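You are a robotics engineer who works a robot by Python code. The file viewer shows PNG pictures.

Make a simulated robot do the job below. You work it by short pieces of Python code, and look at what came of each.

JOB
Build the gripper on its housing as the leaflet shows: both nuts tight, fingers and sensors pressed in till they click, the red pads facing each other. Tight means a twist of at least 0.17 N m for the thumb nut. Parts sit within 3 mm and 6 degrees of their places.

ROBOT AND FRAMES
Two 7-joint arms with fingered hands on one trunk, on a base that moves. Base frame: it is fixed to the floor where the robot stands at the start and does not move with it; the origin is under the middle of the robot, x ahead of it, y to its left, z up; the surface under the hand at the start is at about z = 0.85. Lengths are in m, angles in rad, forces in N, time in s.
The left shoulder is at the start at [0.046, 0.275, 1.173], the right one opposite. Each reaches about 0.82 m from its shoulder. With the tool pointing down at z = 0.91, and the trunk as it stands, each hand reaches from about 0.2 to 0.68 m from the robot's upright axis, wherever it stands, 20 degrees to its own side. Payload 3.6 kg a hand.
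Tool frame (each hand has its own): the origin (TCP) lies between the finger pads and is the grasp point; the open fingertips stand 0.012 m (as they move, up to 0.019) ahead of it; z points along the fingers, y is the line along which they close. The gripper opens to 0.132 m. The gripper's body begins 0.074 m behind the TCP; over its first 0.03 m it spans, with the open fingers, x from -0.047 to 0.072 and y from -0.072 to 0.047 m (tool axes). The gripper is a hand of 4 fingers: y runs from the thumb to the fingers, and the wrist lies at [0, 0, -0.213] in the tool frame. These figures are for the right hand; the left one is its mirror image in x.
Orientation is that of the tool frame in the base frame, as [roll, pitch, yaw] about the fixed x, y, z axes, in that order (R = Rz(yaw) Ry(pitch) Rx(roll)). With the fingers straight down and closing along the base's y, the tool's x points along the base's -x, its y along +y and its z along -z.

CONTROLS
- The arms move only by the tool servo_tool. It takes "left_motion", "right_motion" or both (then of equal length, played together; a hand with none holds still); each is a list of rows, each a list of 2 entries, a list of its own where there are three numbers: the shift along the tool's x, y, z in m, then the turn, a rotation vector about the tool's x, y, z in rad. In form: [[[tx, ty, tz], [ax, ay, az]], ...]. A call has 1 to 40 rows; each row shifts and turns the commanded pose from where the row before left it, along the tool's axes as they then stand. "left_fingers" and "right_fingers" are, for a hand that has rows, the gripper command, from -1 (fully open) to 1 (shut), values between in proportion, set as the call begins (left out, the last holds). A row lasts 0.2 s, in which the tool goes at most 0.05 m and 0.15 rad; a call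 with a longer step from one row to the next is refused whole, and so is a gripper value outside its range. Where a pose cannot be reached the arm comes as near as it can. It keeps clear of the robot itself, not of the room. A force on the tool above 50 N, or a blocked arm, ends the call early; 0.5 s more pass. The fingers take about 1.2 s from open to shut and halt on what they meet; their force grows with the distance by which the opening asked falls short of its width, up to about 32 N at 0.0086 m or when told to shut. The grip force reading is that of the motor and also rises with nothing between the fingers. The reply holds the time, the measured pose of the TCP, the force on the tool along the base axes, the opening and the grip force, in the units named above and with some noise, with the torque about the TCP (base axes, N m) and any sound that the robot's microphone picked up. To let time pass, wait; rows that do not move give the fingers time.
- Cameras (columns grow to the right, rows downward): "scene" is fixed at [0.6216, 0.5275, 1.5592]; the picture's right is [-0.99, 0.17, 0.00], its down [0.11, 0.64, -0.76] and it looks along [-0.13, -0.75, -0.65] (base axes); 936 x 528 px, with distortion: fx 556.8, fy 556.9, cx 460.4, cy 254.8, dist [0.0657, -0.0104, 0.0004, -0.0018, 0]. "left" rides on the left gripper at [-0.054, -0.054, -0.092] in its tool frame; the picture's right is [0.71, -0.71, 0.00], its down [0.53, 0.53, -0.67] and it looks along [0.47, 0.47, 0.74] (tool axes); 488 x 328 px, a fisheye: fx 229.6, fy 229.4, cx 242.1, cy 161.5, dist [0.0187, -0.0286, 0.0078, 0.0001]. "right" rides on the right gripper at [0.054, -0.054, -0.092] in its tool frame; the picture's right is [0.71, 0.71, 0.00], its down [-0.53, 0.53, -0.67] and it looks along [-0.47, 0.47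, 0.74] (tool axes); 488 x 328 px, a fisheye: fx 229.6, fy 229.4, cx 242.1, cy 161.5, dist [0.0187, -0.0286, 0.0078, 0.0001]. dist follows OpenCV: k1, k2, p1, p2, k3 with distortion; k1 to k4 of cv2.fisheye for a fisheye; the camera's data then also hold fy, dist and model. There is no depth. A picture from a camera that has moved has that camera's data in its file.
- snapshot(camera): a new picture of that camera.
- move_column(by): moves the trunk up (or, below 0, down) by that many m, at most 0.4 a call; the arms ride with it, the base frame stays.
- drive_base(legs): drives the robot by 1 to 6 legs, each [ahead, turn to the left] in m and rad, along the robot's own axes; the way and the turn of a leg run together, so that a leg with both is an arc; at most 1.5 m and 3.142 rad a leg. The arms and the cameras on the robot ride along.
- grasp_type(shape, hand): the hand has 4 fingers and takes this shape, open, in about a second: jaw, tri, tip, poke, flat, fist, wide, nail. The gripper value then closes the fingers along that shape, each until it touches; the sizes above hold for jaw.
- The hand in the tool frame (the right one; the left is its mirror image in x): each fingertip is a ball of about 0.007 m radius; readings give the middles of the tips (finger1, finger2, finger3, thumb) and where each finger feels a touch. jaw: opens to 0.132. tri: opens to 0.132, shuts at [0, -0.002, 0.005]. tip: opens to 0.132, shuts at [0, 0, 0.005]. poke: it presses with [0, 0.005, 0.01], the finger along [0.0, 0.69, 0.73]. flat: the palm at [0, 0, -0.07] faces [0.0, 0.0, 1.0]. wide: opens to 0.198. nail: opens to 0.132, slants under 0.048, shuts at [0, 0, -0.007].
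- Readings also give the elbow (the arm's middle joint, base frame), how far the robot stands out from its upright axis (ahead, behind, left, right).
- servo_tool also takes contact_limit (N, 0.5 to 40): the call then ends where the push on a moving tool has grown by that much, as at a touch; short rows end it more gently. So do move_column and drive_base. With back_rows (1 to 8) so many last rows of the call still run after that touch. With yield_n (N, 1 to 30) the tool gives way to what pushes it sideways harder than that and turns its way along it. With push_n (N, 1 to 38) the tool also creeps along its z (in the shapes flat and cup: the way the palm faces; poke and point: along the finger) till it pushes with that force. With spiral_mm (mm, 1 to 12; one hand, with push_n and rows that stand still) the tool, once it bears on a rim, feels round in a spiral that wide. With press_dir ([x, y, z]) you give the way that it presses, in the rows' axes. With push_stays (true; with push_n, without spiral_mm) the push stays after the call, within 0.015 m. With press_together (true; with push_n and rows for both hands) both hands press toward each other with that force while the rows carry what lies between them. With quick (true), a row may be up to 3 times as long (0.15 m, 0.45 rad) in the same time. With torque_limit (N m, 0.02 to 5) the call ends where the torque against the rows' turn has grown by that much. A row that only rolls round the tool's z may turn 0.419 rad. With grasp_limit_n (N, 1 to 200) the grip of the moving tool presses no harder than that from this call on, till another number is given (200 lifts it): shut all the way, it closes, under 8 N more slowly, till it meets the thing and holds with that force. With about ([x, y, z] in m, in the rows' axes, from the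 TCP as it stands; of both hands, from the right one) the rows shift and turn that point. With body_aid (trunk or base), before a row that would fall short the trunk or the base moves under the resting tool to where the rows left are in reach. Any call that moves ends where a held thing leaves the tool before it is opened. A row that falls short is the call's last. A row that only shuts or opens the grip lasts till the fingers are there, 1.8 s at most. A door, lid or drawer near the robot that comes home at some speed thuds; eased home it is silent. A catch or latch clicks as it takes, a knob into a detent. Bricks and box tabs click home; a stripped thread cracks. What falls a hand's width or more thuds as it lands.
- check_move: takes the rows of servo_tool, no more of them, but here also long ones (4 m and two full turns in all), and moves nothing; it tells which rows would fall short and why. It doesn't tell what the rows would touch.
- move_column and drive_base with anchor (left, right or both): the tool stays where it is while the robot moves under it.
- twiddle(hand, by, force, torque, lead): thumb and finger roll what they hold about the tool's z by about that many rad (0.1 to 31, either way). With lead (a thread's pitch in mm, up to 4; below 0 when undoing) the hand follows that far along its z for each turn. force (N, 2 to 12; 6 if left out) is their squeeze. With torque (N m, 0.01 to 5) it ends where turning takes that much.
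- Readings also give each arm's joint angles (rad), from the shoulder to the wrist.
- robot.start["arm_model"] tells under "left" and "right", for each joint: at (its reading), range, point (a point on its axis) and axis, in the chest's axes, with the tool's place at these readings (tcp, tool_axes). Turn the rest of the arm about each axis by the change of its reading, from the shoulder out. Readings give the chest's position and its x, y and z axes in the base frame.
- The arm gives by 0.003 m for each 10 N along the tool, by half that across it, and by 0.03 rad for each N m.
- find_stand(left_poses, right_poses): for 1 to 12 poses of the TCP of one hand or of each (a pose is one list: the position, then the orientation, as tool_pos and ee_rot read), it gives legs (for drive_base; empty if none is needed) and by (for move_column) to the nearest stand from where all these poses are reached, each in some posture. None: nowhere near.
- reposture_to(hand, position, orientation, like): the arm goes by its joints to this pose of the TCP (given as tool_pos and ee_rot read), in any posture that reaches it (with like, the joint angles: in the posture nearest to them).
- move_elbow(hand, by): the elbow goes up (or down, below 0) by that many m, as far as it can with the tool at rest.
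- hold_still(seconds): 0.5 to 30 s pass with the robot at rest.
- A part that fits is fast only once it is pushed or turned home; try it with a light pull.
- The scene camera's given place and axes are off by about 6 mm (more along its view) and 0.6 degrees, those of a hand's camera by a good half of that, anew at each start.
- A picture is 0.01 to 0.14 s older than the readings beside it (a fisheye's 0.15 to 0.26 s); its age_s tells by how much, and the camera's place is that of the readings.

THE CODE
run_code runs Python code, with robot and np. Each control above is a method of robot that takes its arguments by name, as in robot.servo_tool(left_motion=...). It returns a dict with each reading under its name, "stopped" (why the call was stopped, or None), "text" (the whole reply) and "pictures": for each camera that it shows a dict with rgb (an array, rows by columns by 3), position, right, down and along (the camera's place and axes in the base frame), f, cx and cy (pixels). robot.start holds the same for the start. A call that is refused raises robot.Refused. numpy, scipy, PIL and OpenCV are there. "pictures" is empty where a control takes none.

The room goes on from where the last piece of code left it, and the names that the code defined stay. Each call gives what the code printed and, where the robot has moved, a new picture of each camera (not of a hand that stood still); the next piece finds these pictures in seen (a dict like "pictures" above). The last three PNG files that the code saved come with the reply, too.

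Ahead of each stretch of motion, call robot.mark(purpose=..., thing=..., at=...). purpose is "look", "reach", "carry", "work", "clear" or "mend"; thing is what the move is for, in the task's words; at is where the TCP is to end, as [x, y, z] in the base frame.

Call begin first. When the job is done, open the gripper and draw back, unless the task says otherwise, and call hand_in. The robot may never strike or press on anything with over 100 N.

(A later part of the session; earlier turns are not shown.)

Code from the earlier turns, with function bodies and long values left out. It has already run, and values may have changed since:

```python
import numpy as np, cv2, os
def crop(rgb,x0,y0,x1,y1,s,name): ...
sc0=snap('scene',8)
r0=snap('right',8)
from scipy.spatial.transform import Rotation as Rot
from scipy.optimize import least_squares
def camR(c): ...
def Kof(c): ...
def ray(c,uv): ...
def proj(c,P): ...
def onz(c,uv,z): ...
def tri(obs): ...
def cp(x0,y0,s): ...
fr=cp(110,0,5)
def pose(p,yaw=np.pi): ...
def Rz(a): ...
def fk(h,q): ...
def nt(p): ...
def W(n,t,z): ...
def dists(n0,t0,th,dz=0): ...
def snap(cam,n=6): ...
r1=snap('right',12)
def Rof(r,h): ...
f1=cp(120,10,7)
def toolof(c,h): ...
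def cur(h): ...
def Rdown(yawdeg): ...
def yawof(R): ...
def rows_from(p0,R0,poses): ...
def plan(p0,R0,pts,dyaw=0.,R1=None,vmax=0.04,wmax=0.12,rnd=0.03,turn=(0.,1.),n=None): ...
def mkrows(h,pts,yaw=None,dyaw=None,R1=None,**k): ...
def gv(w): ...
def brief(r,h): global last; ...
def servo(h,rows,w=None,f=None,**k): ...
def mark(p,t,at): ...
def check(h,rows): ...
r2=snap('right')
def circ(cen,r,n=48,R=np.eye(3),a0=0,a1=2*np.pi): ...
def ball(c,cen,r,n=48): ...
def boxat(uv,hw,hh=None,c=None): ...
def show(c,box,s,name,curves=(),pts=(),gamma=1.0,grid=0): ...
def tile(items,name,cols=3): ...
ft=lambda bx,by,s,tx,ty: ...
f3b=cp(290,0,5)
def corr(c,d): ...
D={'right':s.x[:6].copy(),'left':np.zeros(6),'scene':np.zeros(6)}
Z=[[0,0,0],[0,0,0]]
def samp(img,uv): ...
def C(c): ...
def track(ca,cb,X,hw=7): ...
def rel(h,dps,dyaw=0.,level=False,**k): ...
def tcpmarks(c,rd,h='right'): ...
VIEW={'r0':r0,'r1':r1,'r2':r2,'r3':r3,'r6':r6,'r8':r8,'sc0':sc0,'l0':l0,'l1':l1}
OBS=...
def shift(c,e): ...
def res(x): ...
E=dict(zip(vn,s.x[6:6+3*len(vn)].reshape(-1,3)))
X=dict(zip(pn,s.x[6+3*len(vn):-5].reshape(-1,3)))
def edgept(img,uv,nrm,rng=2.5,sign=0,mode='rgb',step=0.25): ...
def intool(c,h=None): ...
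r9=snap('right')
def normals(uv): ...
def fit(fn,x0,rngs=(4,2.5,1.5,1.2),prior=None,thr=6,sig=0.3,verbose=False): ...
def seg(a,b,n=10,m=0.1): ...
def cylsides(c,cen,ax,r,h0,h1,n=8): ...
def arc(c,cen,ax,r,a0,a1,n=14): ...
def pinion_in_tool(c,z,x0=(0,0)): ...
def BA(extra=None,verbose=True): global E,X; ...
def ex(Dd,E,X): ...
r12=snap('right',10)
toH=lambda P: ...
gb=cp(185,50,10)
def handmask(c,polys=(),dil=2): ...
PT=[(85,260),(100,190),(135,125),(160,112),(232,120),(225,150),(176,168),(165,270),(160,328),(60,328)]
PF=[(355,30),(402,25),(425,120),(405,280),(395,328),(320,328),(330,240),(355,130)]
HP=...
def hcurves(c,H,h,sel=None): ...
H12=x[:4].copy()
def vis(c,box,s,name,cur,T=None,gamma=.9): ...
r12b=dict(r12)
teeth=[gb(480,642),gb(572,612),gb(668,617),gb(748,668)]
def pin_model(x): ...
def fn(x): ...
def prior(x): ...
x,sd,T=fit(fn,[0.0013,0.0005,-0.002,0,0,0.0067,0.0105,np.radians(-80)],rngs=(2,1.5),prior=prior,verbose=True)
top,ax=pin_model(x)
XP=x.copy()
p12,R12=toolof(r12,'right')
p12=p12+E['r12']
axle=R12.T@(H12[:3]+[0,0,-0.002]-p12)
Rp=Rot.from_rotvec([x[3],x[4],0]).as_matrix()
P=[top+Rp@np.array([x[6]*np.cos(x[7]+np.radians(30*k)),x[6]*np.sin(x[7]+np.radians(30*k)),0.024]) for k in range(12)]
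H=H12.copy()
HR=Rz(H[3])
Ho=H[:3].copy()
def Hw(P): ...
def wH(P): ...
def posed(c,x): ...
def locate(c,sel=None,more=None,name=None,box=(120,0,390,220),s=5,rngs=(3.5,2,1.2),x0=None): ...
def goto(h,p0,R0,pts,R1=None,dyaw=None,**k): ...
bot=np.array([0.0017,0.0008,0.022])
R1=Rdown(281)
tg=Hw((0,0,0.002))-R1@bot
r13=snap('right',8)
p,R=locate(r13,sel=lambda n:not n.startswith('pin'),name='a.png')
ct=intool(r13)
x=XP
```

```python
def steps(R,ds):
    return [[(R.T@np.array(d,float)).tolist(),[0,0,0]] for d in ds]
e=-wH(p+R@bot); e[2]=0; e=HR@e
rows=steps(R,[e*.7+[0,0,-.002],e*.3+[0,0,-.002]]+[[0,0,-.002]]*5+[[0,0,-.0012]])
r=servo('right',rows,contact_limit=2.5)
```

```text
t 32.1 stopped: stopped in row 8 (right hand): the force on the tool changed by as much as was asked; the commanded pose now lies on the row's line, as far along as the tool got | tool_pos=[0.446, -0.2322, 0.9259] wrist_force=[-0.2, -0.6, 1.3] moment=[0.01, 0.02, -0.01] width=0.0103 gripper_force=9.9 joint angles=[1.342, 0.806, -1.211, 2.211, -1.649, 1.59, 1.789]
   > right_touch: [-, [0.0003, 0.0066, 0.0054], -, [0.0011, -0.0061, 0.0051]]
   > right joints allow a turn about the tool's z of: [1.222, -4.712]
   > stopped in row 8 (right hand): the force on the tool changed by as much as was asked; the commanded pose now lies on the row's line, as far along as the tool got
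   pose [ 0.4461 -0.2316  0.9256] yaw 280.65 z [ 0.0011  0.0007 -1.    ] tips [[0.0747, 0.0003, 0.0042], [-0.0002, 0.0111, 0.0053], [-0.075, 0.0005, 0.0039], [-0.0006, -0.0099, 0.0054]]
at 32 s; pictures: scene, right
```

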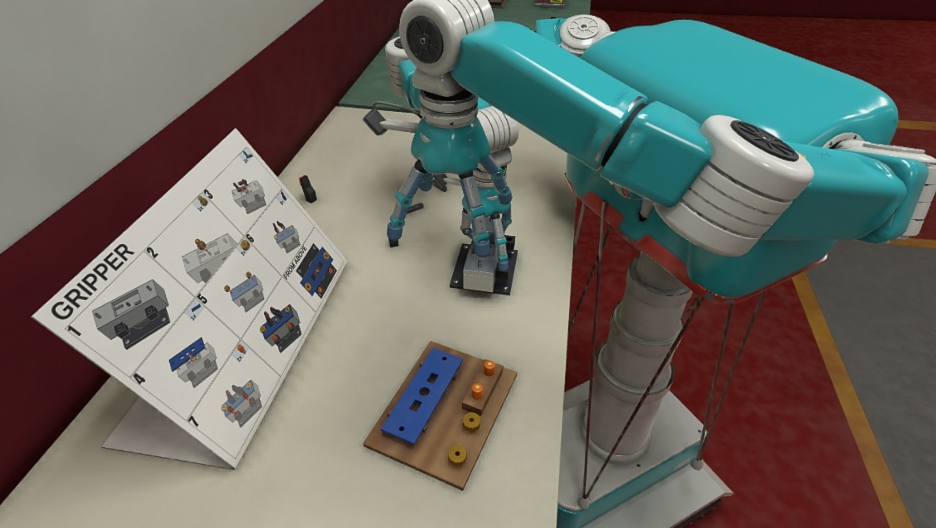

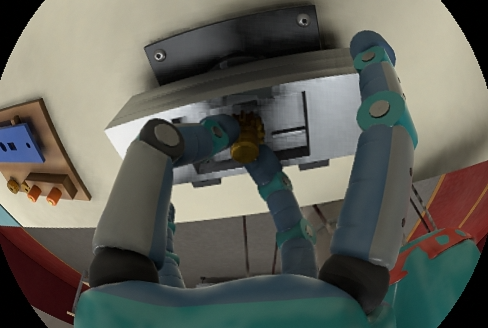

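```python
r14=snap('right',8); handmask(r14,[PT,PF,[(227,106),(268,106),(268,165),(227,165)]])
p,R=locate(r14,sel=lambda n:not n.startswith('pin'),name='a.png')
print('pinion bottom in H',wH(p+R@bot),'tilt',R[:,2])
show(r14,(200,85,290,175),12,'b.png',[proj(ct,circ(top,x[5],R=Rp)),(proj(r14['cal'],circ(Hw((0,0,-HP['pd'])),0.0105)),(0,255,255))],proj(ct,P),0.6);
```

```text
n 130 median|r| 0.2 rms 0.32
pose corr mm/mrad [-0.76  0.21 -1.5  -0.06 -0.54 -1.88] sd [0.06 0.05 0.09 1.01 0.82 0.72]
pinion bottom in H [-0.0001  0.0008 -0.0116] tilt [ 0.0016  0.0007 -1.    ]
at 32 s; pictures: a.png, b.png
```

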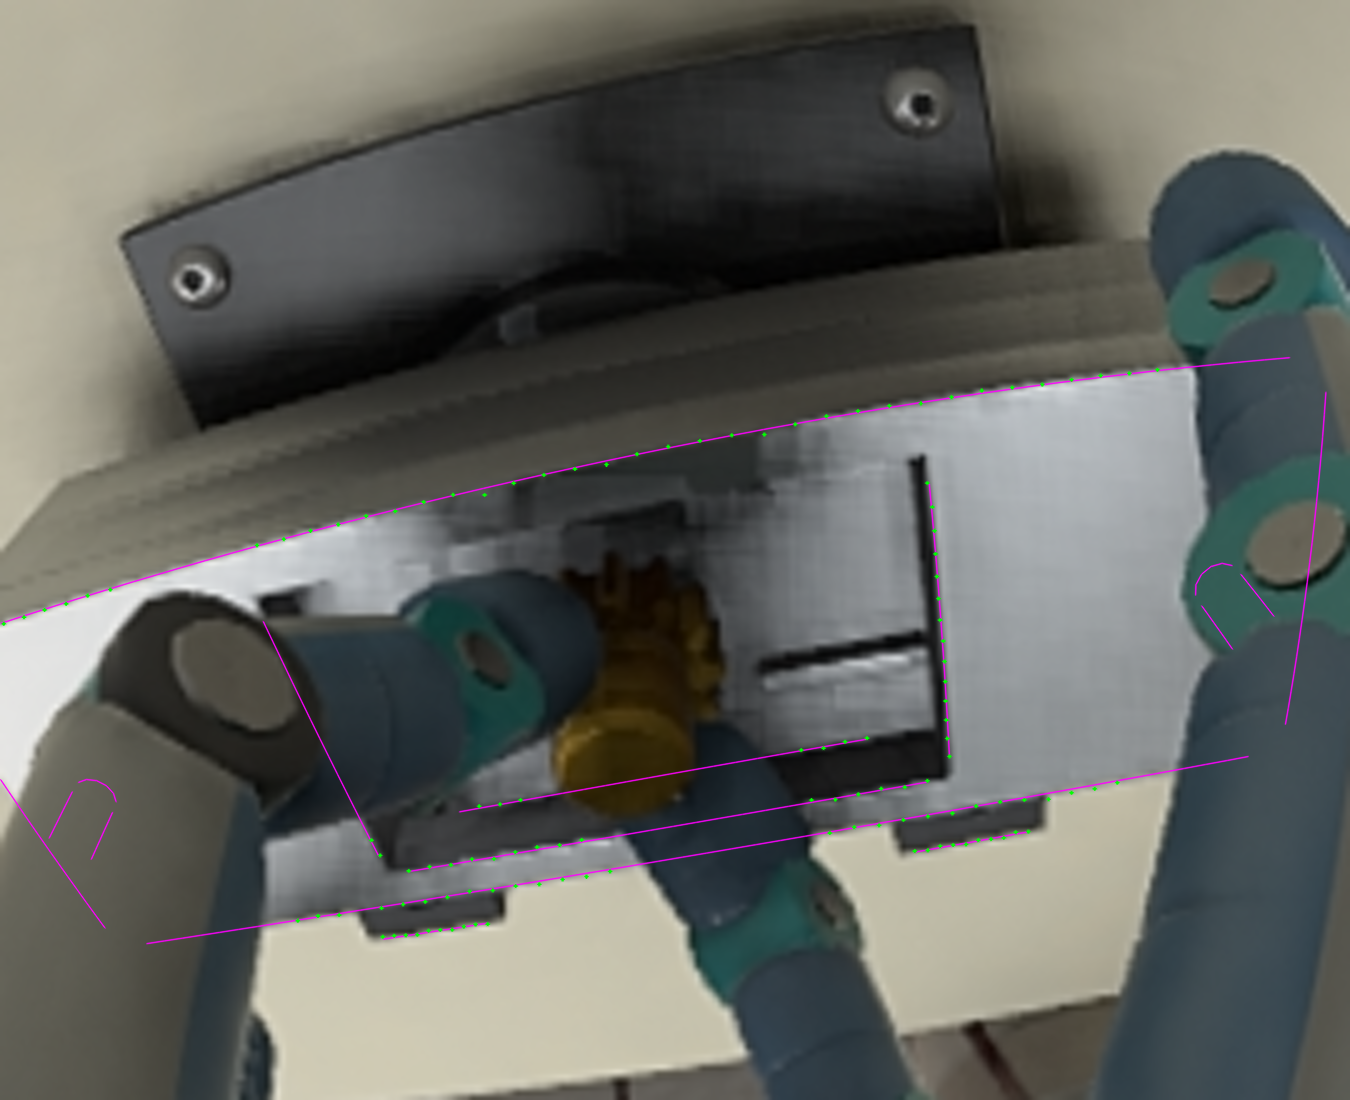

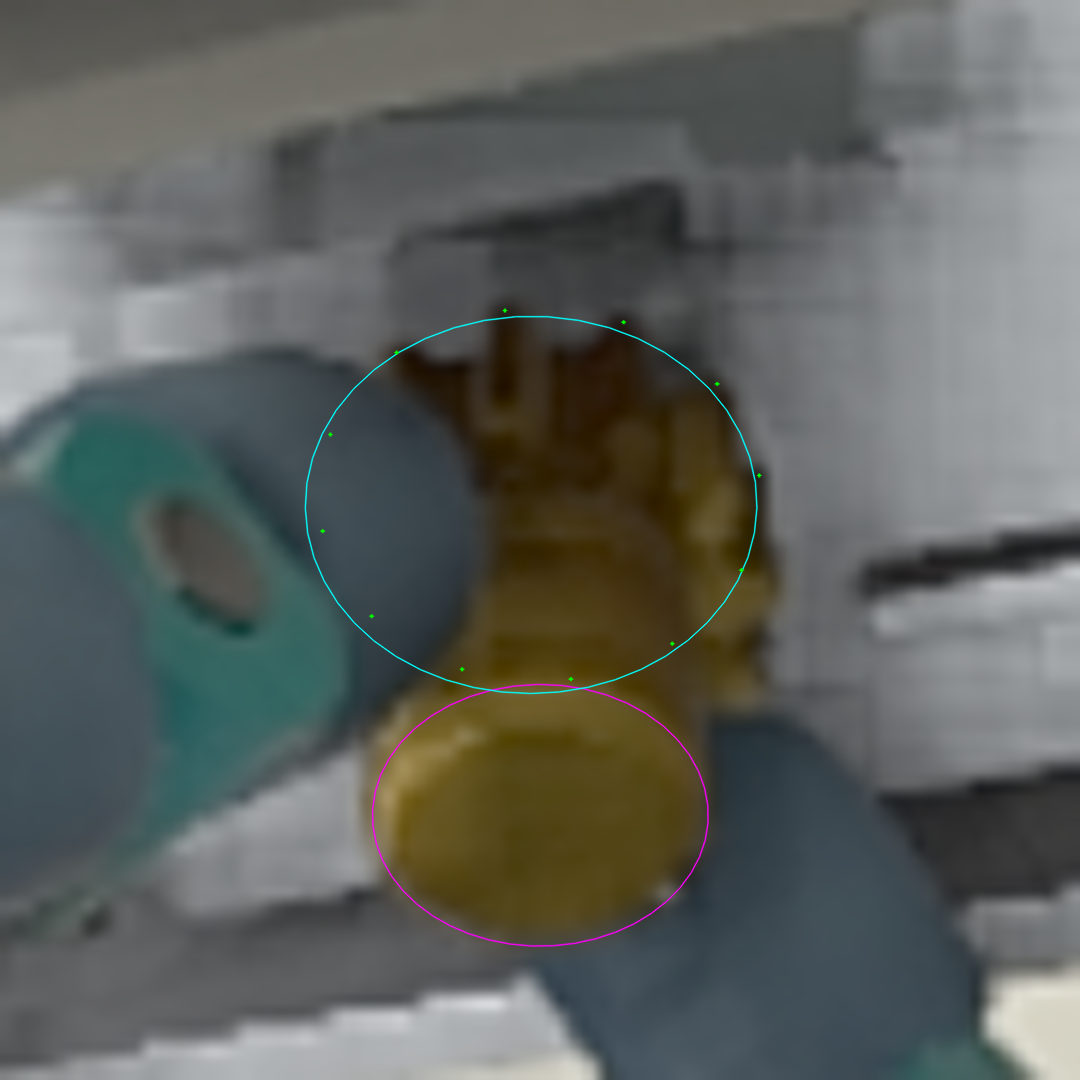

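```python
_hc=hcurves
def hcurves(c,H,h,sel=None):
    out=_hc(c,H,h,sel); R=Rz(H[3]); o=np.array(H[:3]); cl=R.T@(c['position']-o)
    def add(n,P,**k):
        if sel is None or sel(n): out.append((n,proj(c,np.asarray(P)@R.T+o),k))
    for s in (1,-1):   # s=1: rib at -u,+v
        v=s*h['rv'] if cl[1]*s<h['rv'] else s*h['rv2']
        if abs(cl[1])>0.03:
            add(f'ribbase{s}',seg((-s*h['ru'],v,-h['pd']),(-s*(h['pa']-.004),v,-h['pd']),8,.12),rng=1.2)
            add(f'ribtop{s}',seg((-s*h['ru'],v,h['rh']-h['pd']),(-s*(h['pa']-.002),v,h['rh']-h['pd']),8,.12),rng=1.2)
    return out
HP.update(pa=0.033,rv=0.0052,rv2=0.0072,rh=0.004)
keys=['a','b','pa','pb','pd','su','sr','pr','kv','kw','rv','rv2','rh']; VS=[r12,r13,r14]
sels=[lambda n:n not in('ribbase-1','ribtop-1'),lambda n:not n.startswith('pin'),lambda n:not n.startswith('pin') and n not in('ribbase-1','ribtop-1')]
def fn(x):
    h=dict(HP); h.update(zip(keys,x[4:4+len(keys)])); out=[]
    for i,c in enumerate(VS):
        cc=posed(c,x[4+len(keys)+6*i:][:6])[0]; out+=[(c,uv,o) for n,uv,o in hcurves(cc,x[:4],h,sels[i])]
    return out
def pr(x):
    e=x[4+len(keys):].reshape(-1,6); return np.r_[(e/np.array([.0006]*3+[.001]*3)).ravel(),(x[4+keys.index('su')]-0.0655)/0.0004,(x[4+keys.index('kw')]-0.017)/0.001]
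x0=np.r_[H,[HP[k] for k in keys],np.array([.1,-.57,-.17,0,0,0,-1.1,.85,-.8,0,0,-1,-.76,.2,-1.5,0,0,-1])*1e-3]
x,sd,T=fit(fn,x0,rngs=(1.5,1.2,1.0),prior=pr,verbose=True)
print(x[:3],np.degrees(x[3]),{k:round(float(v)*1000,2) for k,v in zip(keys,x[4:])},np.round(x[4+len(keys):].reshape(-1,6)*1000,2),np.round(sd[:4+len(keys)]*1000,2),sep='\n')
XH=x.copy()
F=fn(x); 
vis(r13,(160,70,330,170),9,'a.png',[uv for c,uv,_ in F if c is r13],[t for f,t in zip(F,T) if f[0] is r13])
for n in ('r0','r1'):
    c=shift(C(VIEW[n]),E[n]); VIEW[n]['cal']=c
sc0['cal']=C(sc0)
print('B end',tri([(r0['cal'],fr(316,362)),(r1['cal'],f1(1182,143))]),'B corner',onz(r1['cal'],f1(1063,283),0.858),onz(r1['cal'],f1(1197,155),0.858),X['rackB'])
print('A',onz(r0['cal'],fr(178,157),0.858),onz(r0['cal'],fr(308,160),0.858),X['rackA_post'])
```

```text
n 465 median|r| 0.15 rms 0.26
[ 0.4463 -0.2338  0.915 ]
68.75147391331534
{'a': 76.79, 'b': 25.68, 'pa': 33.7, 'pb': 20.32, 'pd': 9.47, 'su': 65.36, 'sr': 2.77, 'pr': 2.88, 'kv': 48.67, 'kw': 17.13, 'rv': 6.01, 'rv2': 6.48, 'rh': 3.34}
[[ 0.74 -0.8   0.6   0.16 -0.17  0.99]
 [-0.51  0.7   0.09  0.54 -0.09 -0.37]
 [-0.22  0.1  -0.69  0.09 -0.32 -0.62]]
[0.45 0.45 0.74 0.75 0.44 0.15 0.21 0.13 0.11 0.37 0.05 0.06 0.44 0.4  0.08 0.15 0.12]
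B end (array([ 0.5352, -0.4535,  0.8529]), [[0.0, 0.0], [-0.0, -0.0]]) B corner [ 0.5748 -0.4346  0.858 ] [ 0.5338 -0.4506  0.858 ] [ 0.578  -0.4535  0.8793]
A [ 0.5043 -0.5368  0.858 ] [ 0.4778 -0.5001  0.858 ] [ 0.486  -0.546   0.8785]
at 32 s; pictures: a.png
```

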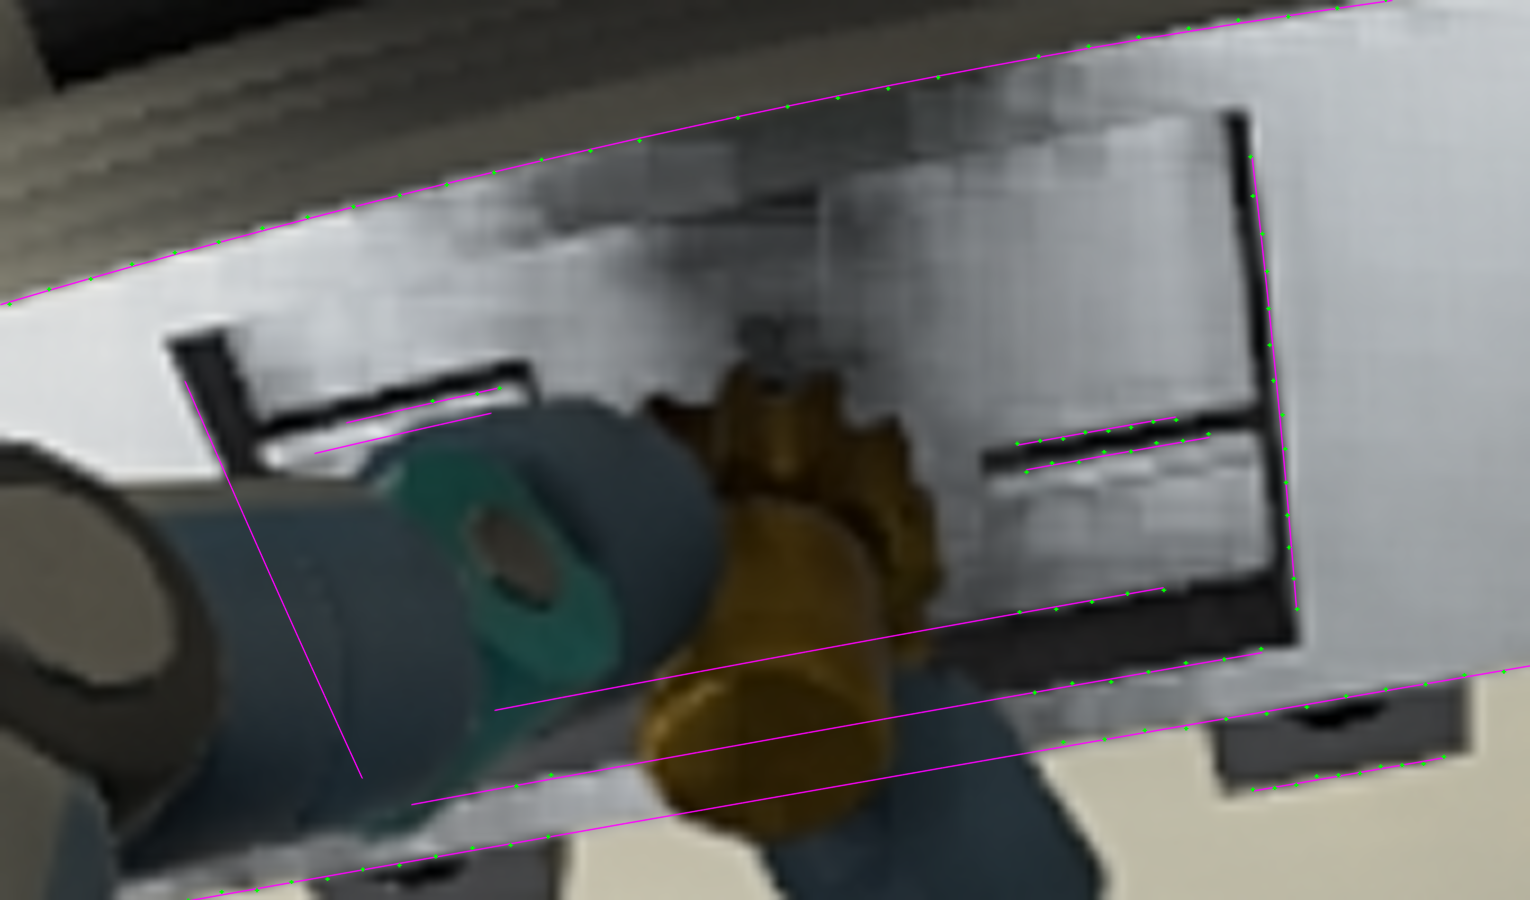

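```python
H=XH[:4].copy(); HR=Rz(H[3]); Ho=H[:3].copy(); HP.update(zip(keys,XH[4:4+len(keys)])); HP['rv2']=0.008
def Ry(d): return Rot.from_rotvec([0,np.radians(d),0]).as_matrix()
def Rx(d): return Rot.from_rotvec([np.radians(d),0,0]).as_matrix()
p,R=cur('right')
mark('clear','pinion',p+[0,0,0.04])
r=servo('right',[Z],w=0.021)
p,R=cur('right'); R1=Rdown(201.3)@Ry(6); tg=np.array([0.578,-0.4535,0.901])
rows=goto('right',p,R,[p+[0,0,0.05],(0.565,-0.435,0.965),tg],R1,vmax=0.035,wmax=0.145,turn=(0.12,0.88),rnd=0.035); check('right',rows)
mark('reach','rack',tg)
r=servo('right',rows)
```

```text
t 33.4 stopped: None | tool_pos=[0.4476, -0.2329, 0.9254] wrist_force=[-0.1, -0.5, -0.5] moment=[-0.01, 0.01, 0.0] width=0.0208 gripper_force=0.0 joint angles=[1.339, 0.81, -1.213, 2.211, -1.651, 1.588, 1.785]
   > right joints allow a turn about the tool's z of: [1.222, -4.712]
   pose [ 0.4475 -0.2322  0.924 ] yaw 280.60 z [ 0.0007  0.0012 -1.    ] tips [[0.0877, 0.0004, -0.0035], [0.0001, 0.0171, 0.0045], [-0.0891, -0.0001, -0.0035], [-0.0001, -0.0169, 0.0045]]
15 rows: every row is in reach
right fingertips at the last pose, as now bent (base frame): [[0.497, -0.485, 0.914], [0.572, -0.438, 0.897], [0.661, -0.42, 0.897], [0.584, -0.469, 0.898]]
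t 36.8 stopped: None | tool_pos=[0.5787, -0.4527, 0.903] wrist_force=[0.3, -0.1, -0.6] moment=[-0.01, 0.0, -0.01] width=0.0215 gripper_force=0.1 joint angles=[1.094, 1.429, -1.169, 1.976, -1.511, 1.457, 2.285]
   > right joints allow a turn about the tool's z of: [0.698, -5.236]
   pose [ 0.5776 -0.4516  0.902 ] yaw 201.85 z [-0.0933 -0.0404 -0.9948] tips [[0.096, 0.0002, -0.0099], [0.0001, 0.0171, 0.0045], [-0.0961, 0.0004, -0.0091], [-0.0001, -0.0169, 0.0045]]
at 37 s; pictures: scene, right
```

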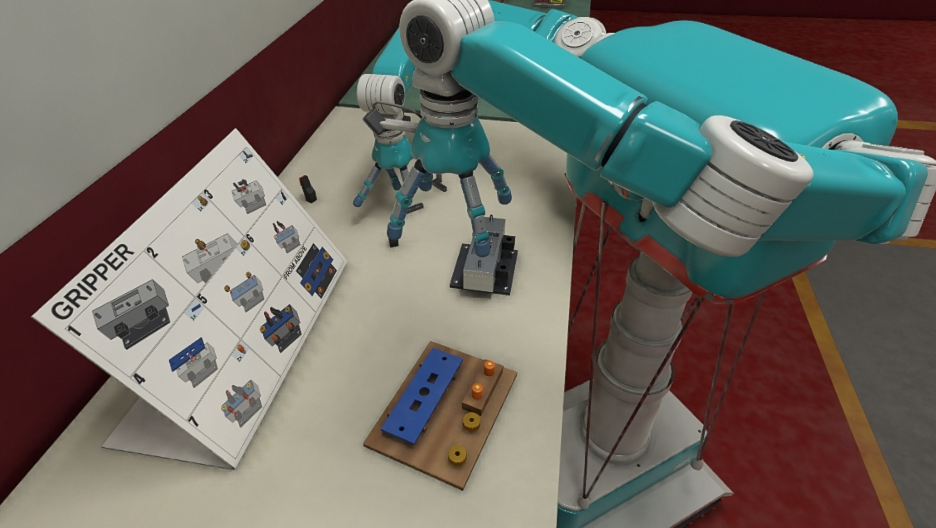

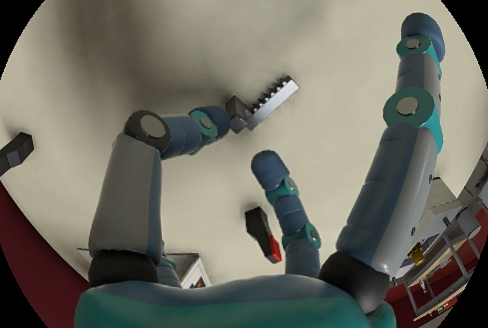

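```python
r15=snap('right',10); sc15=snap('scene'); l15=snap('left')
show(r15,(200,45,340,175),10,'a.png',gamma=.7); tile([(sc15,(455,210,525,280),10,[],[],.8),(l15,(365,20,425,80),12,[],[],.9)],'b.png',2)
```

```text
at 37 s; pictures: a.png, b.png
```

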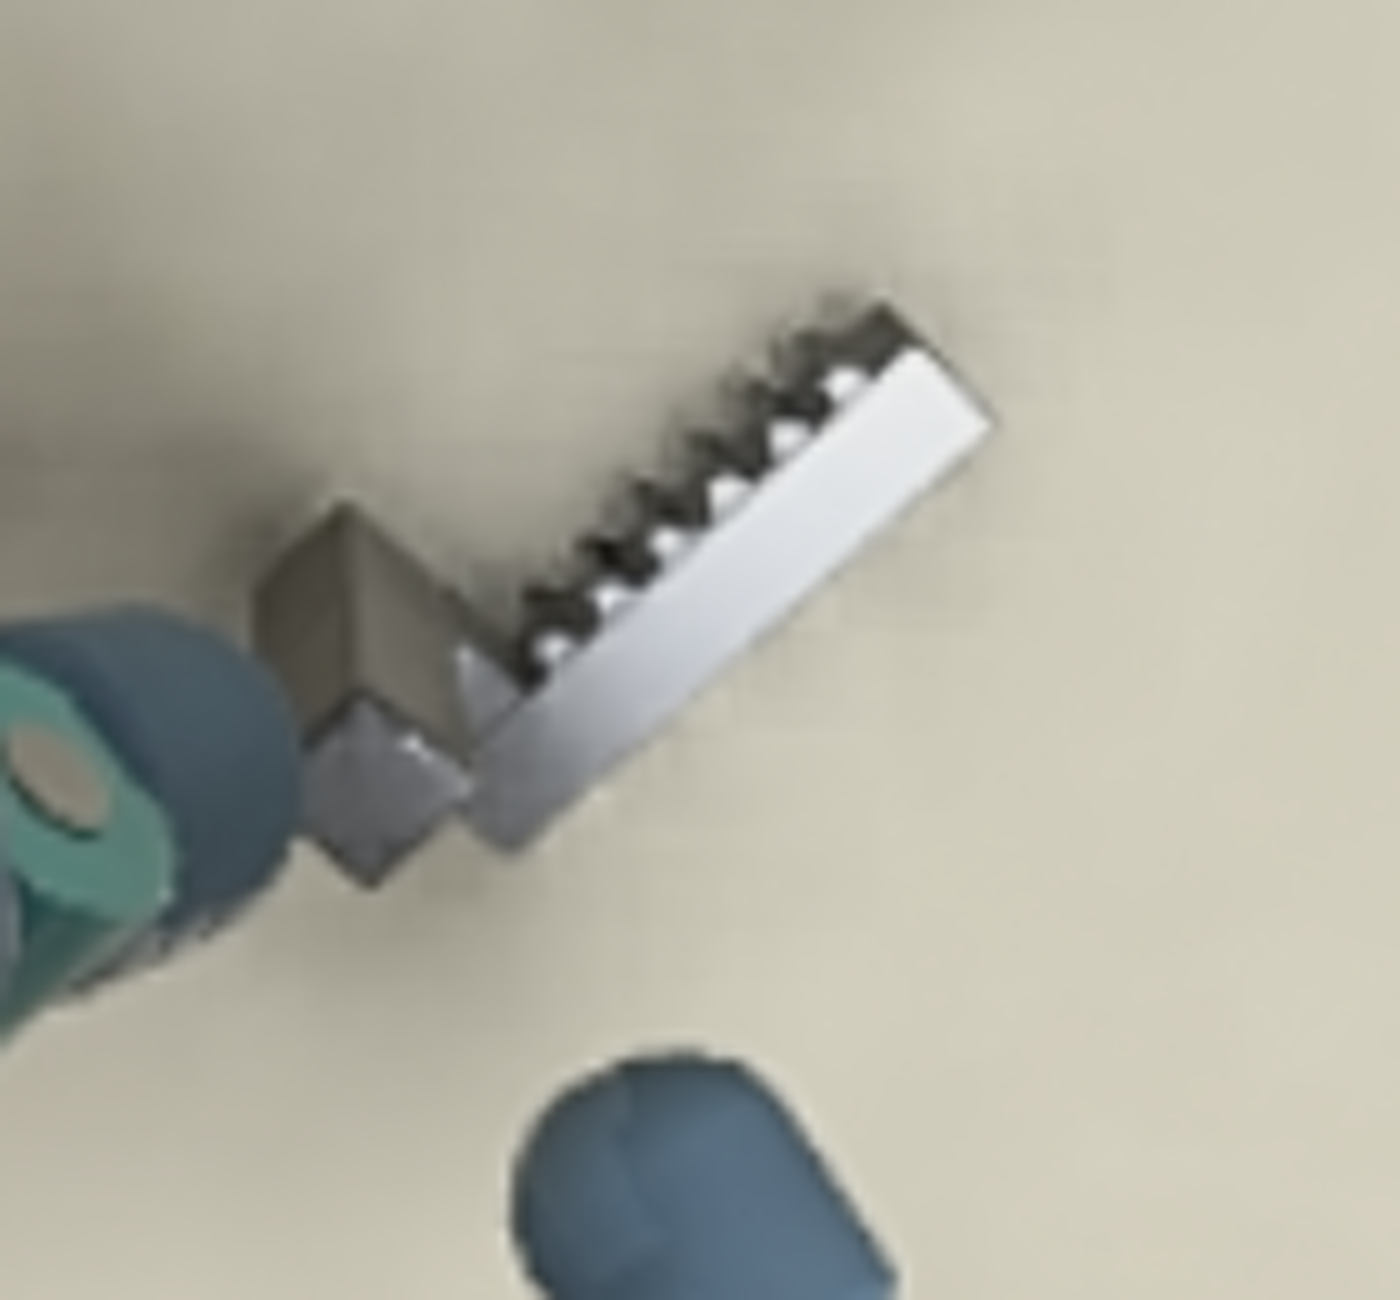

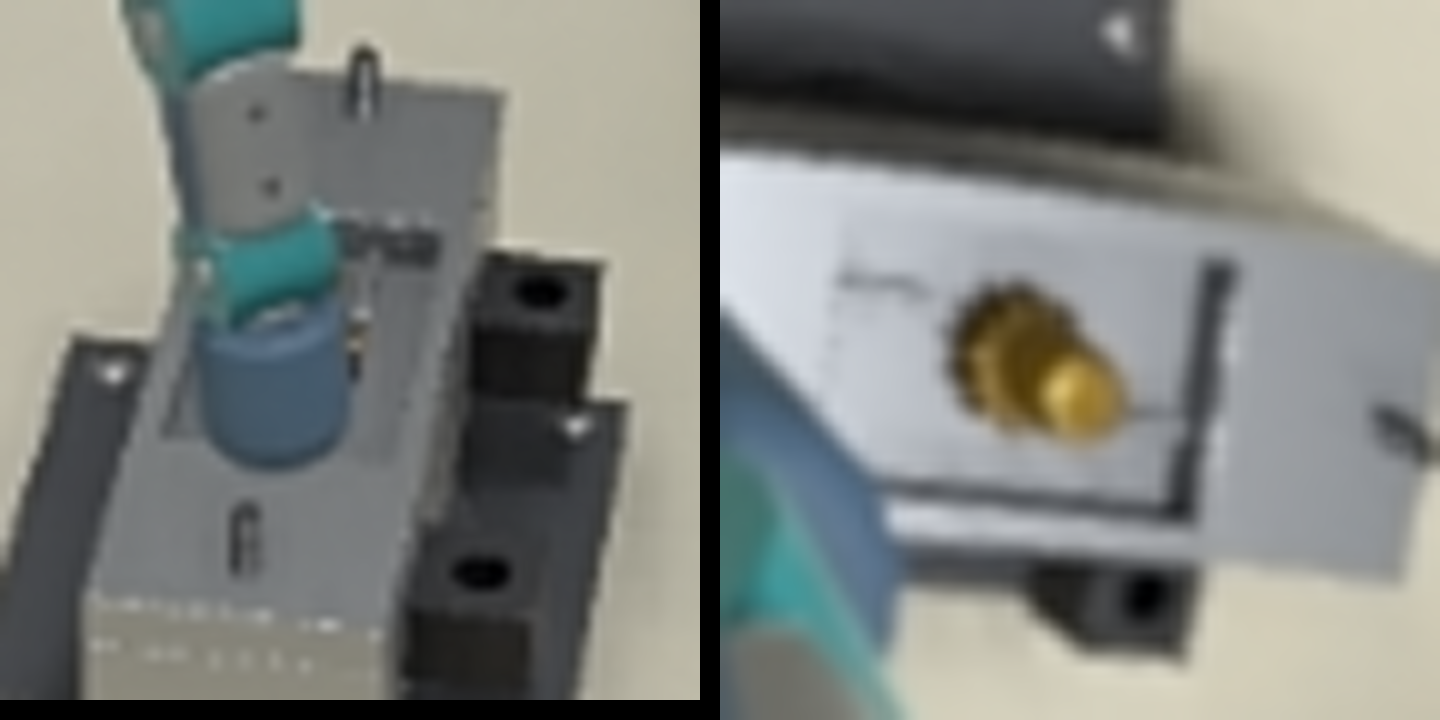

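```python
g=cp(200,45,10); ZT=0.851
def rackpts(k):
    px,pv,ph,L,v0,v1,bh,t0,tp,tv=[k[n] for n in RK]
    return np.array([(px,pv,0),(-px,pv,0),(px,pv,ph),(px,-pv,ph),(-px,-pv,ph),(L,-v0,bh),(L,-v1,bh),(-px,-v1,bh),(L,-v0,0)]+[(t0+i*tp,-tv,bh-.0005) for i in range(6)])
RK=dict(px=.004,pv=.0045,ph=.029,L=.040,v0=.012,v1=.02,bh=.008,t0=.009,tp=.005,tv=.0105)
uv=np.array([g(*q) for q in [(343,500),(255,590),(358,695),(472,792),(372,890),(915,347),(997,422),(512,858),(882,302),(553,648),(612,597),(668,542),(728,492),(787,437),(845,383)]])
c15=C(r15)
def res(x):
    k=dict(zip(RK,x[3:])); P=rackpts(k)@Rz(x[2]).T+[x[0],x[1],ZT]; return (proj(c15,P)-uv).ravel()
s=least_squares(res,np.r_[0.578,-0.4535,np.radians(201.3),list(RK.values())],x_scale=.001); print(s.x[:2],np.degrees(s.x[2]),{k:round(float(v)*1000,2) for k,v in zip(RK,s.x[3:])},np.round(s.fun,1))
RK.update(zip(RK,s.x[3:])); xB=s.x[:3].copy()
for n,c,u_ in (('r0',r0['cal'],fr(228,476)),('r1',r1['cal'],f1(1025,238))): print(n,tri([(c,u_),(c15,g(365,792))]))
```

```text
[ 0.5772 -0.4561] 202.41148661636367 {'px': 4.24, 'pv': 4.4, 'ph': 30.06, 'L': 38.86, 'v0': 11.4, 'v1': 18.98, 'bh': 9.36, 't0': 8.41, 'tp': 5.08, 'tv': 10.23} [-0.3  0.2 -0.2 -0.1  0.3  0.2  0.3 -0.1 -0.1 -0.2  0.4 -0.3 -0.3  0.3  0.  -0.  -0.   0.   0.2  0.1 -0.1 -0.   0.1  0.2 -0.1 -0.2 -0.1 -0.1  0.  -0. ]
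r0 (array([ 0.5783, -0.4539,  0.8775]), [[0.0, -0.4], [-0.4, 1.2]])
r1 (array([ 0.5782, -0.4522,  0.8734]), [[-0.2, -0.0], [0.5, 0.1]])
at 37 s; pictures: none, as the robot has not moved
```

```python
tile([(r15,(230,195,300,275),9,[],[],.55),(r9,(335,75,455,180),7,[],[],.55)],'a.png',2)
tile([(r2,(15,15,115,95),8,[],[],.5),(r15,(0,115,60,190),8,[],[],.5)],'b.png',2)
```

```text
at 37 s; pictures: a.png, b.png
```

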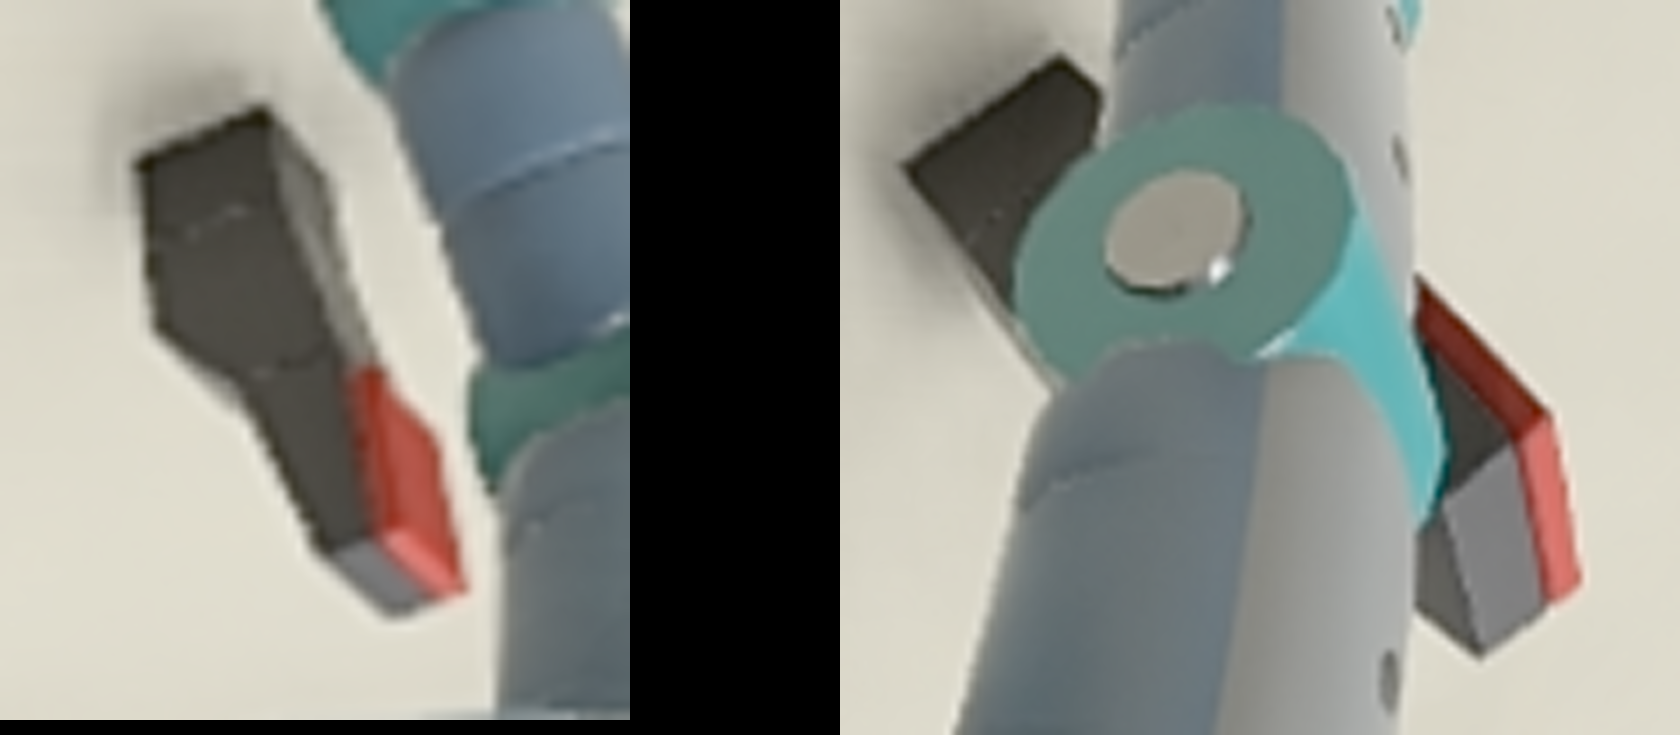

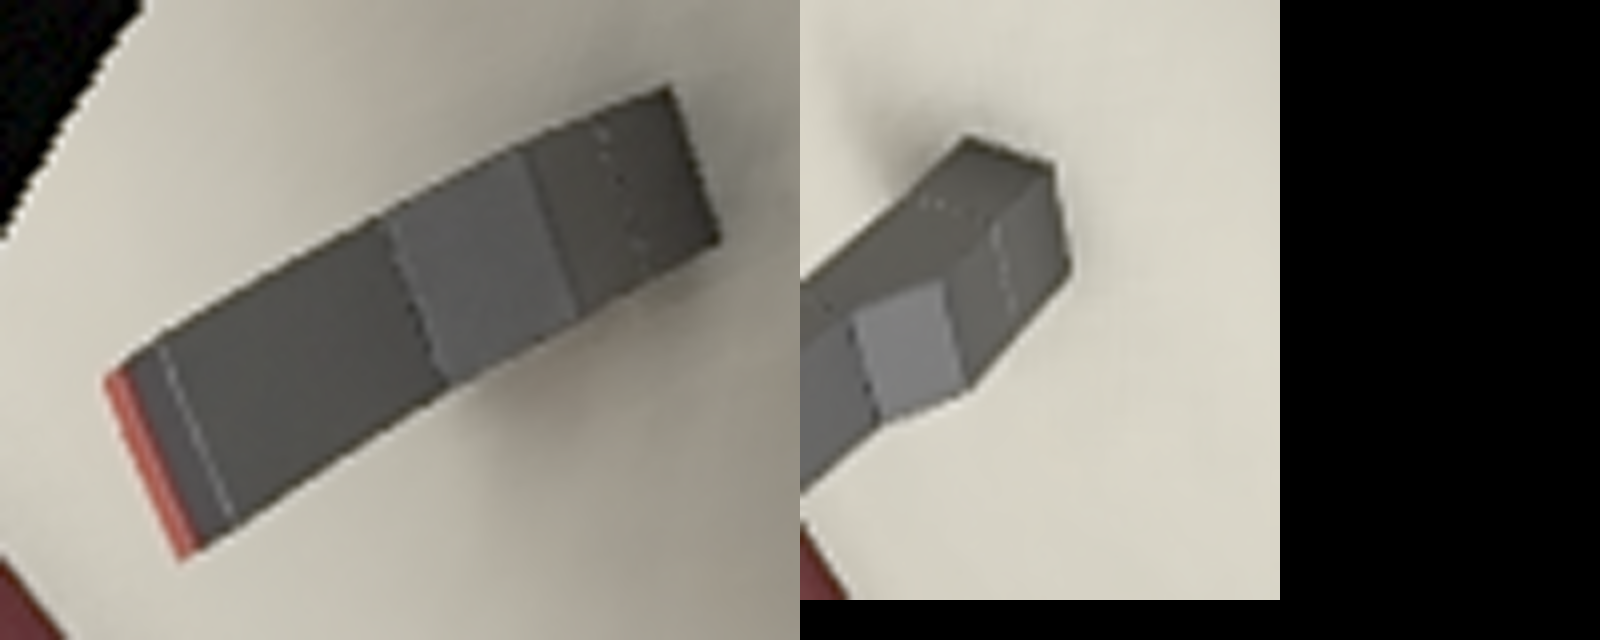

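```python
VIEW['r15']=r15; VIEW['r9']=r9
a1=ft(230,195,9,0,0); a2=ft(335,75,7,840,0); b1=ft(15,15,8,0,0); b2=ft(0,115,8,800,0)
OBS['f1c']=[('r15',a1(133,162)),('r9',a2(900,165)),('r3',f3b(123,462))]
OBS['f1c2']=[('r15',a1(268,103)),('r9',a2(1063,54)),('r3',f3b(222,390)),('r1',f1(1107,607))]
OBS['f1padN']=[('r15',a1(405,527)),('r9',a2(1552,414))]
OBS['f1padF']=[('r15',a1(468,593)),('r9',a2(1584,582))]
OBS['f1topB']=[('r15',a1(388,620)),('r9',a2(1480,660))]
OBS['f1sh']=[('r15',a1(152,328))]; OBS.pop('f1sh')
OBS['f2bA']=[('r2',b1(671,85)),('r15',b2(1056,163))]; OBS['f2bB']=[('r2',b1(724,240)),('r15',b2(1073,265))]
OBS['f2sA']=[('r2',b1(522,147)),('r15',b2(944,284))]; OBS['f2sB']=[('r2',b1(580,316)),('r15',b2(968,389))]
OBS['f2nB']=[('r2',b1(447,388)),('r15',b2(883,425))]
OBS['rackB'].append(('r15',g(365,792)))
OBS['rackBend']=[('r15',g(997,422)),('r1',f1(1197,155))]; OBS['rackBcor']=[('r15',g(512,858)),('r1',f1(1063,283))]
Dold={k:v.copy() for k,v in D.items()}
def ex2(Dd,E,X):
    z=np.array([X[k][2] for k in ('f1c','f1c2','f2bA','f2bB')]); return np.r_[ex(Dd,E,X),(z-z.mean())/0.0004,(X['rackBend'][2]-X['rackBcor'][2])/0.0003,(X['rackB'][2]-z.mean()-0.030)/0.001,(X['rackBend'][2]-z.mean()-0.009)/0.001]
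BA(ex2)
for k in X:
    if k[:2] in('f1','f2','ra','le','st','hs'): print(k,X[k],[np.round(proj(shift(C(VIEW[n]),E.get(n,0)),X[k])-uv,1).tolist() for n,uv in OBS[k]])
print({k:np.round(v*1000,1) for k,v in E.items()})
```

```text
right [ 0.9  0.1  6.4  2.6 -3.1  2.3] [0.4 0.9 1.  1.8 1.8 1.9]
left [ 0.6  1.2 -0.2  0.  -1.4  0.9] [1.4 1.4 1.5 3.  2.5 2.1]
scene [-1.9  5.4 10.2 -3.1 -0.2  4.6] [2.5 3.3 3.3 3.1 2.4 3.1]
cost 37.61889831862163 129
leaf [ 0.6991 -0.2993  0.8511] [[0.1, 0.1], [0.0, 0.1], [0.1, -0.1], [-0.1, 0.0], [-0.1, 0.0]]
f1c2 [ 0.6001 -0.3483  0.8494] [[-0.2, -0.1], [0.0, 0.0], [0.2, 0.1], [-0.2, -0.2]]
rackB [ 0.5782 -0.4544  0.8792] [[-0.1, -0.1], [-0.2, -0.1], [-0.0, 0.0], [0.1, 0.1]]
studfar_top [ 0.4214 -0.2947  0.9262] [[0.2, 0.3], [0.3, 0.4], [0.1, 0.3], [0.0, -0.2]]
studnear_top [ 0.4693 -0.1726  0.9264] [[0.2, 0.0], [-0.1, 0.1], [-0.0, -0.0]]
hs_corner_far_l [ 0.4413 -0.3151  0.9138] [[-0.1, -0.4], [0.2, 0.1], [-0.0, -0.1]]
hs_far_r [ 0.393  -0.2961  0.9139] [[0.2, -0.1], [-0.3, 0.0], [-0.3, 0.1]]
hs_near_l [ 0.4974 -0.1696  0.9139] [[-0.0, 0.2], [-0.1, 0.2], [0.2, 0.1]]
hs_near_r [ 0.4497 -0.1529  0.914 ] [[-0.9, 0.4], [-0.0, 0.1], [0.4, 0.0]]
rackA_post [ 0.486  -0.5467  0.8785] [[0.0, 0.0], [-0.0, 0.0]]
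f1c [ 0.6166 -0.3467  0.8494] [[-0.0, -0.5], [0.4, 0.2], [-0.4, -0.0]]
f1padN [ 0.5935 -0.349   0.905 ] [[0.0, 0.0], [-0.0, -0.0]]
f1padF [ 0.5919 -0.3334  0.9057] [[0.1, 0.2], [-0.1, -0.1]]
f1topB [ 0.6005 -0.3317  0.9054] [[0.1, 0.3], [-0.1, -0.1]]
f2bA [ 0.7577 -0.5233  0.8495] [[0.2, 0.1], [-0.1, -0.2]]
f2bB [ 0.7692 -0.512   0.8491] [[-0.3, -0.1], [0.2, 0.3]]
f2sA [ 0.7575 -0.5229  0.874 ] [[0.1, -0.0], [-0.2, -0.0]]
f2sB [ 0.769  -0.5121  0.8735] [[-0.1, 0.0], [0.1, 0.0]]
f2nB [ 0.7747 -0.5177  0.8834] [[0.1, -0.0], [-0.2, 0.0]]
rackBend [ 0.5335 -0.4519  0.8585] [[-0.1, 0.1], [0.1, -0.3]]
rackBcor [ 0.5748 -0.435   0.8585] [[-0.1, -0.1], [0.2, 0.2]]
{'r0': array([-0.2,  0.1,  0.1]), 'r1': array([-0.2, -0.5, -0.1]), 'r2': array([ 0.3,  0.6, -0.5]), 'r3': array([ 0.4, -0.5, -0.6]), 'r6': array([-0., -0., -0.]), 'r8': array([ 0. , -0. ,  0.6]), 'l0': array([-0.6, -0. ,  0.2]), 'l1': array([ 0.4,  0.1, -0.1]), 'r12': array([ 0.1, -0.9, -0.3]), 'r15': array([ 0.5, -0. ,  2.1]), 'r9': array([-1. ,  1.4, -0.3])}
at 37 s; pictures: none, as the robot has not moved
```

```python
ZT=0.8494
c15=shift(C(r15),E['r15'])
s=least_squares(res,np.r_[0.578,-0.4535,np.radians(201.3),list(RK.values())],x_scale=.001); RK.update(zip(RK,s.x[3:])); xB=s.x[:3].copy()
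print(xB[:2],np.degrees(xB[2]),{k:round(float(v)*1000,2) for k,v in RK.items()})
p,R=toolof(r15,'right'); p=p+E['r15']
R1=Rdown(np.degrees(xB[2]))@Ry(6); tg=np.array([xB[0],xB[1],ZT+RK['ph']-0.006])-R1@[0,0,0.005]
mark('reach','rack',tg)
r=servo('right',goto('right',p,R,[tg+[0,0,0.013],tg],R1,vmax=0.005,turn=(0,.5),rnd=0.01),contact_limit=3)
```

```text
[ 0.578  -0.4549] 202.38426062213264 {'px': 4.36, 'pv': 4.53, 'ph': 30.85, 'L': 39.86, 'v0': 11.67, 'v1': 19.43, 'bh': 9.63, 't0': 8.63, 'tp': 5.21, 'tv': 10.46}
t 38.8 stopped: None | tool_pos=[0.578, -0.4562, 0.8774] wrist_force=[0.2, 0.0, 0.4] moment=[0.0, -0.01, 0.02] width=0.0215 gripper_force=0.0 joint angles=[1.047, 1.412, -1.189, 1.96, -1.557, 1.412, 2.267]
   > right joints allow a turn about the tool's z of: [0.698, -5.236]
   pose [ 0.5777 -0.4572  0.8783] yaw 202.34 z [-0.0947 -0.0386 -0.9948] tips [[0.096, 0.0002, -0.0099], [0.0001, 0.0171, 0.0045], [-0.0961, 0.0004, -0.0091], [-0.0001, -0.0169, 0.0045]]
at 39 s; pictures: scene, right
```

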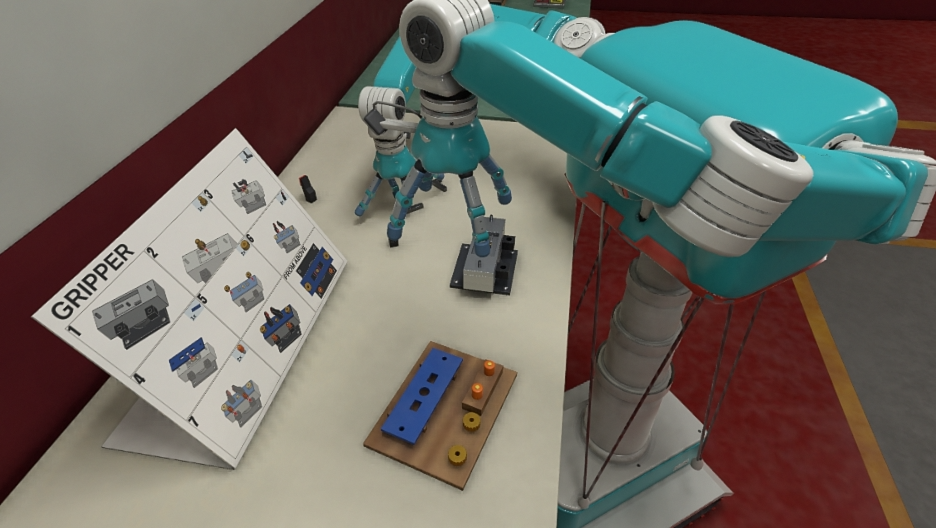

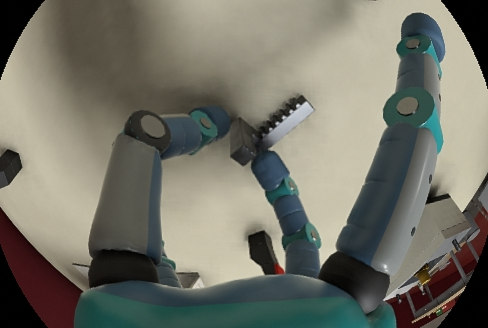

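```python
def rcurves(c,o,Rr,k=None,sel=None):
    k=k or RK; px,pv,ph,L,v0,v1,bh=[k[n] for n in ('px','pv','ph','L','v0','v1','bh')]; out=[]
    def add(n,a,b,N,**kw):
        if sel is None or sel(n): out.append((n,proj(c,seg(a,b,N,.12)@Rr.T+o),kw))
    add('back',(0.004,-v1,bh),(L,-v1,bh),26); add('endtop',(L,-v0,bh),(L,-v1,bh),8); add('endv',(L,-v0,0),(L,-v0,bh),5)
    add('p_bot1',(px,pv,0),(-px,pv,0),8); add('p_bot2',(px,pv,0),(px,-v0+.002,0),10)
    add('t_near1',(px,pv,ph),(-px,pv,ph),8); add('t_near2',(px,pv,ph),(px,-pv,ph),8); add('t_far1',(px,-pv,ph),(-px,-pv,ph),8); add('t_far2',(-px,-pv,ph),(-px,pv,ph),8)
    add('p_vert',(px,pv,0),(px,pv,ph),12); add('p_vertR',(px,-pv,bh+.002),(px,-pv,ph),10)
    add('root',(L-.004,-v0,bh),(L,-v0,bh),3)
    return out
def rteeth(c,o,Rr,k=None):
    k=k or RK; return proj(c,np.array([(k['t0']+i*k['tp'],-k['tv'],k['bh']-.0005) for i in range(6)])@Rr.T+o)
r16=snap('right',10); handmask(r16,[PT],dil=1)
def fn(x): return [(r16,uv,o) for n,uv,o in rcurves(C(r16),np.array([x[0],x[1],x[2]]),Rz(x[3]))]
x,sd,T=fit(fn,[xB[0],xB[1],ZT,xB[2]],rngs=(4,2.5,1.5,1.2),prior=lambda x:np.array([(x[2]-ZT)/0.0008]),verbose=True); print(x[:3],np.degrees(x[3]),sd)
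p,R=toolof(r16,'right'); print('post at grip height, in tool',R.T@(np.array([x[0],x[1],x[2]+RK['ph']-.006])-p),'yaw',yawof(R))
vis(r16,(200,55,350,185),9,'a.png',[uv for _,uv,_ in fn(x)],T,gamma=.7);
```

```text
n 101 median|r| 0.47 rms 0.65
[ 0.5774 -0.4561  0.8494] 202.54653107702154 [0.     0.0001 0.0002 0.0025]
post at grip height, in tool [-0.0005  0.0012  0.004 ] yaw 202.33724964175627
at 39 s; pictures: a.png
```

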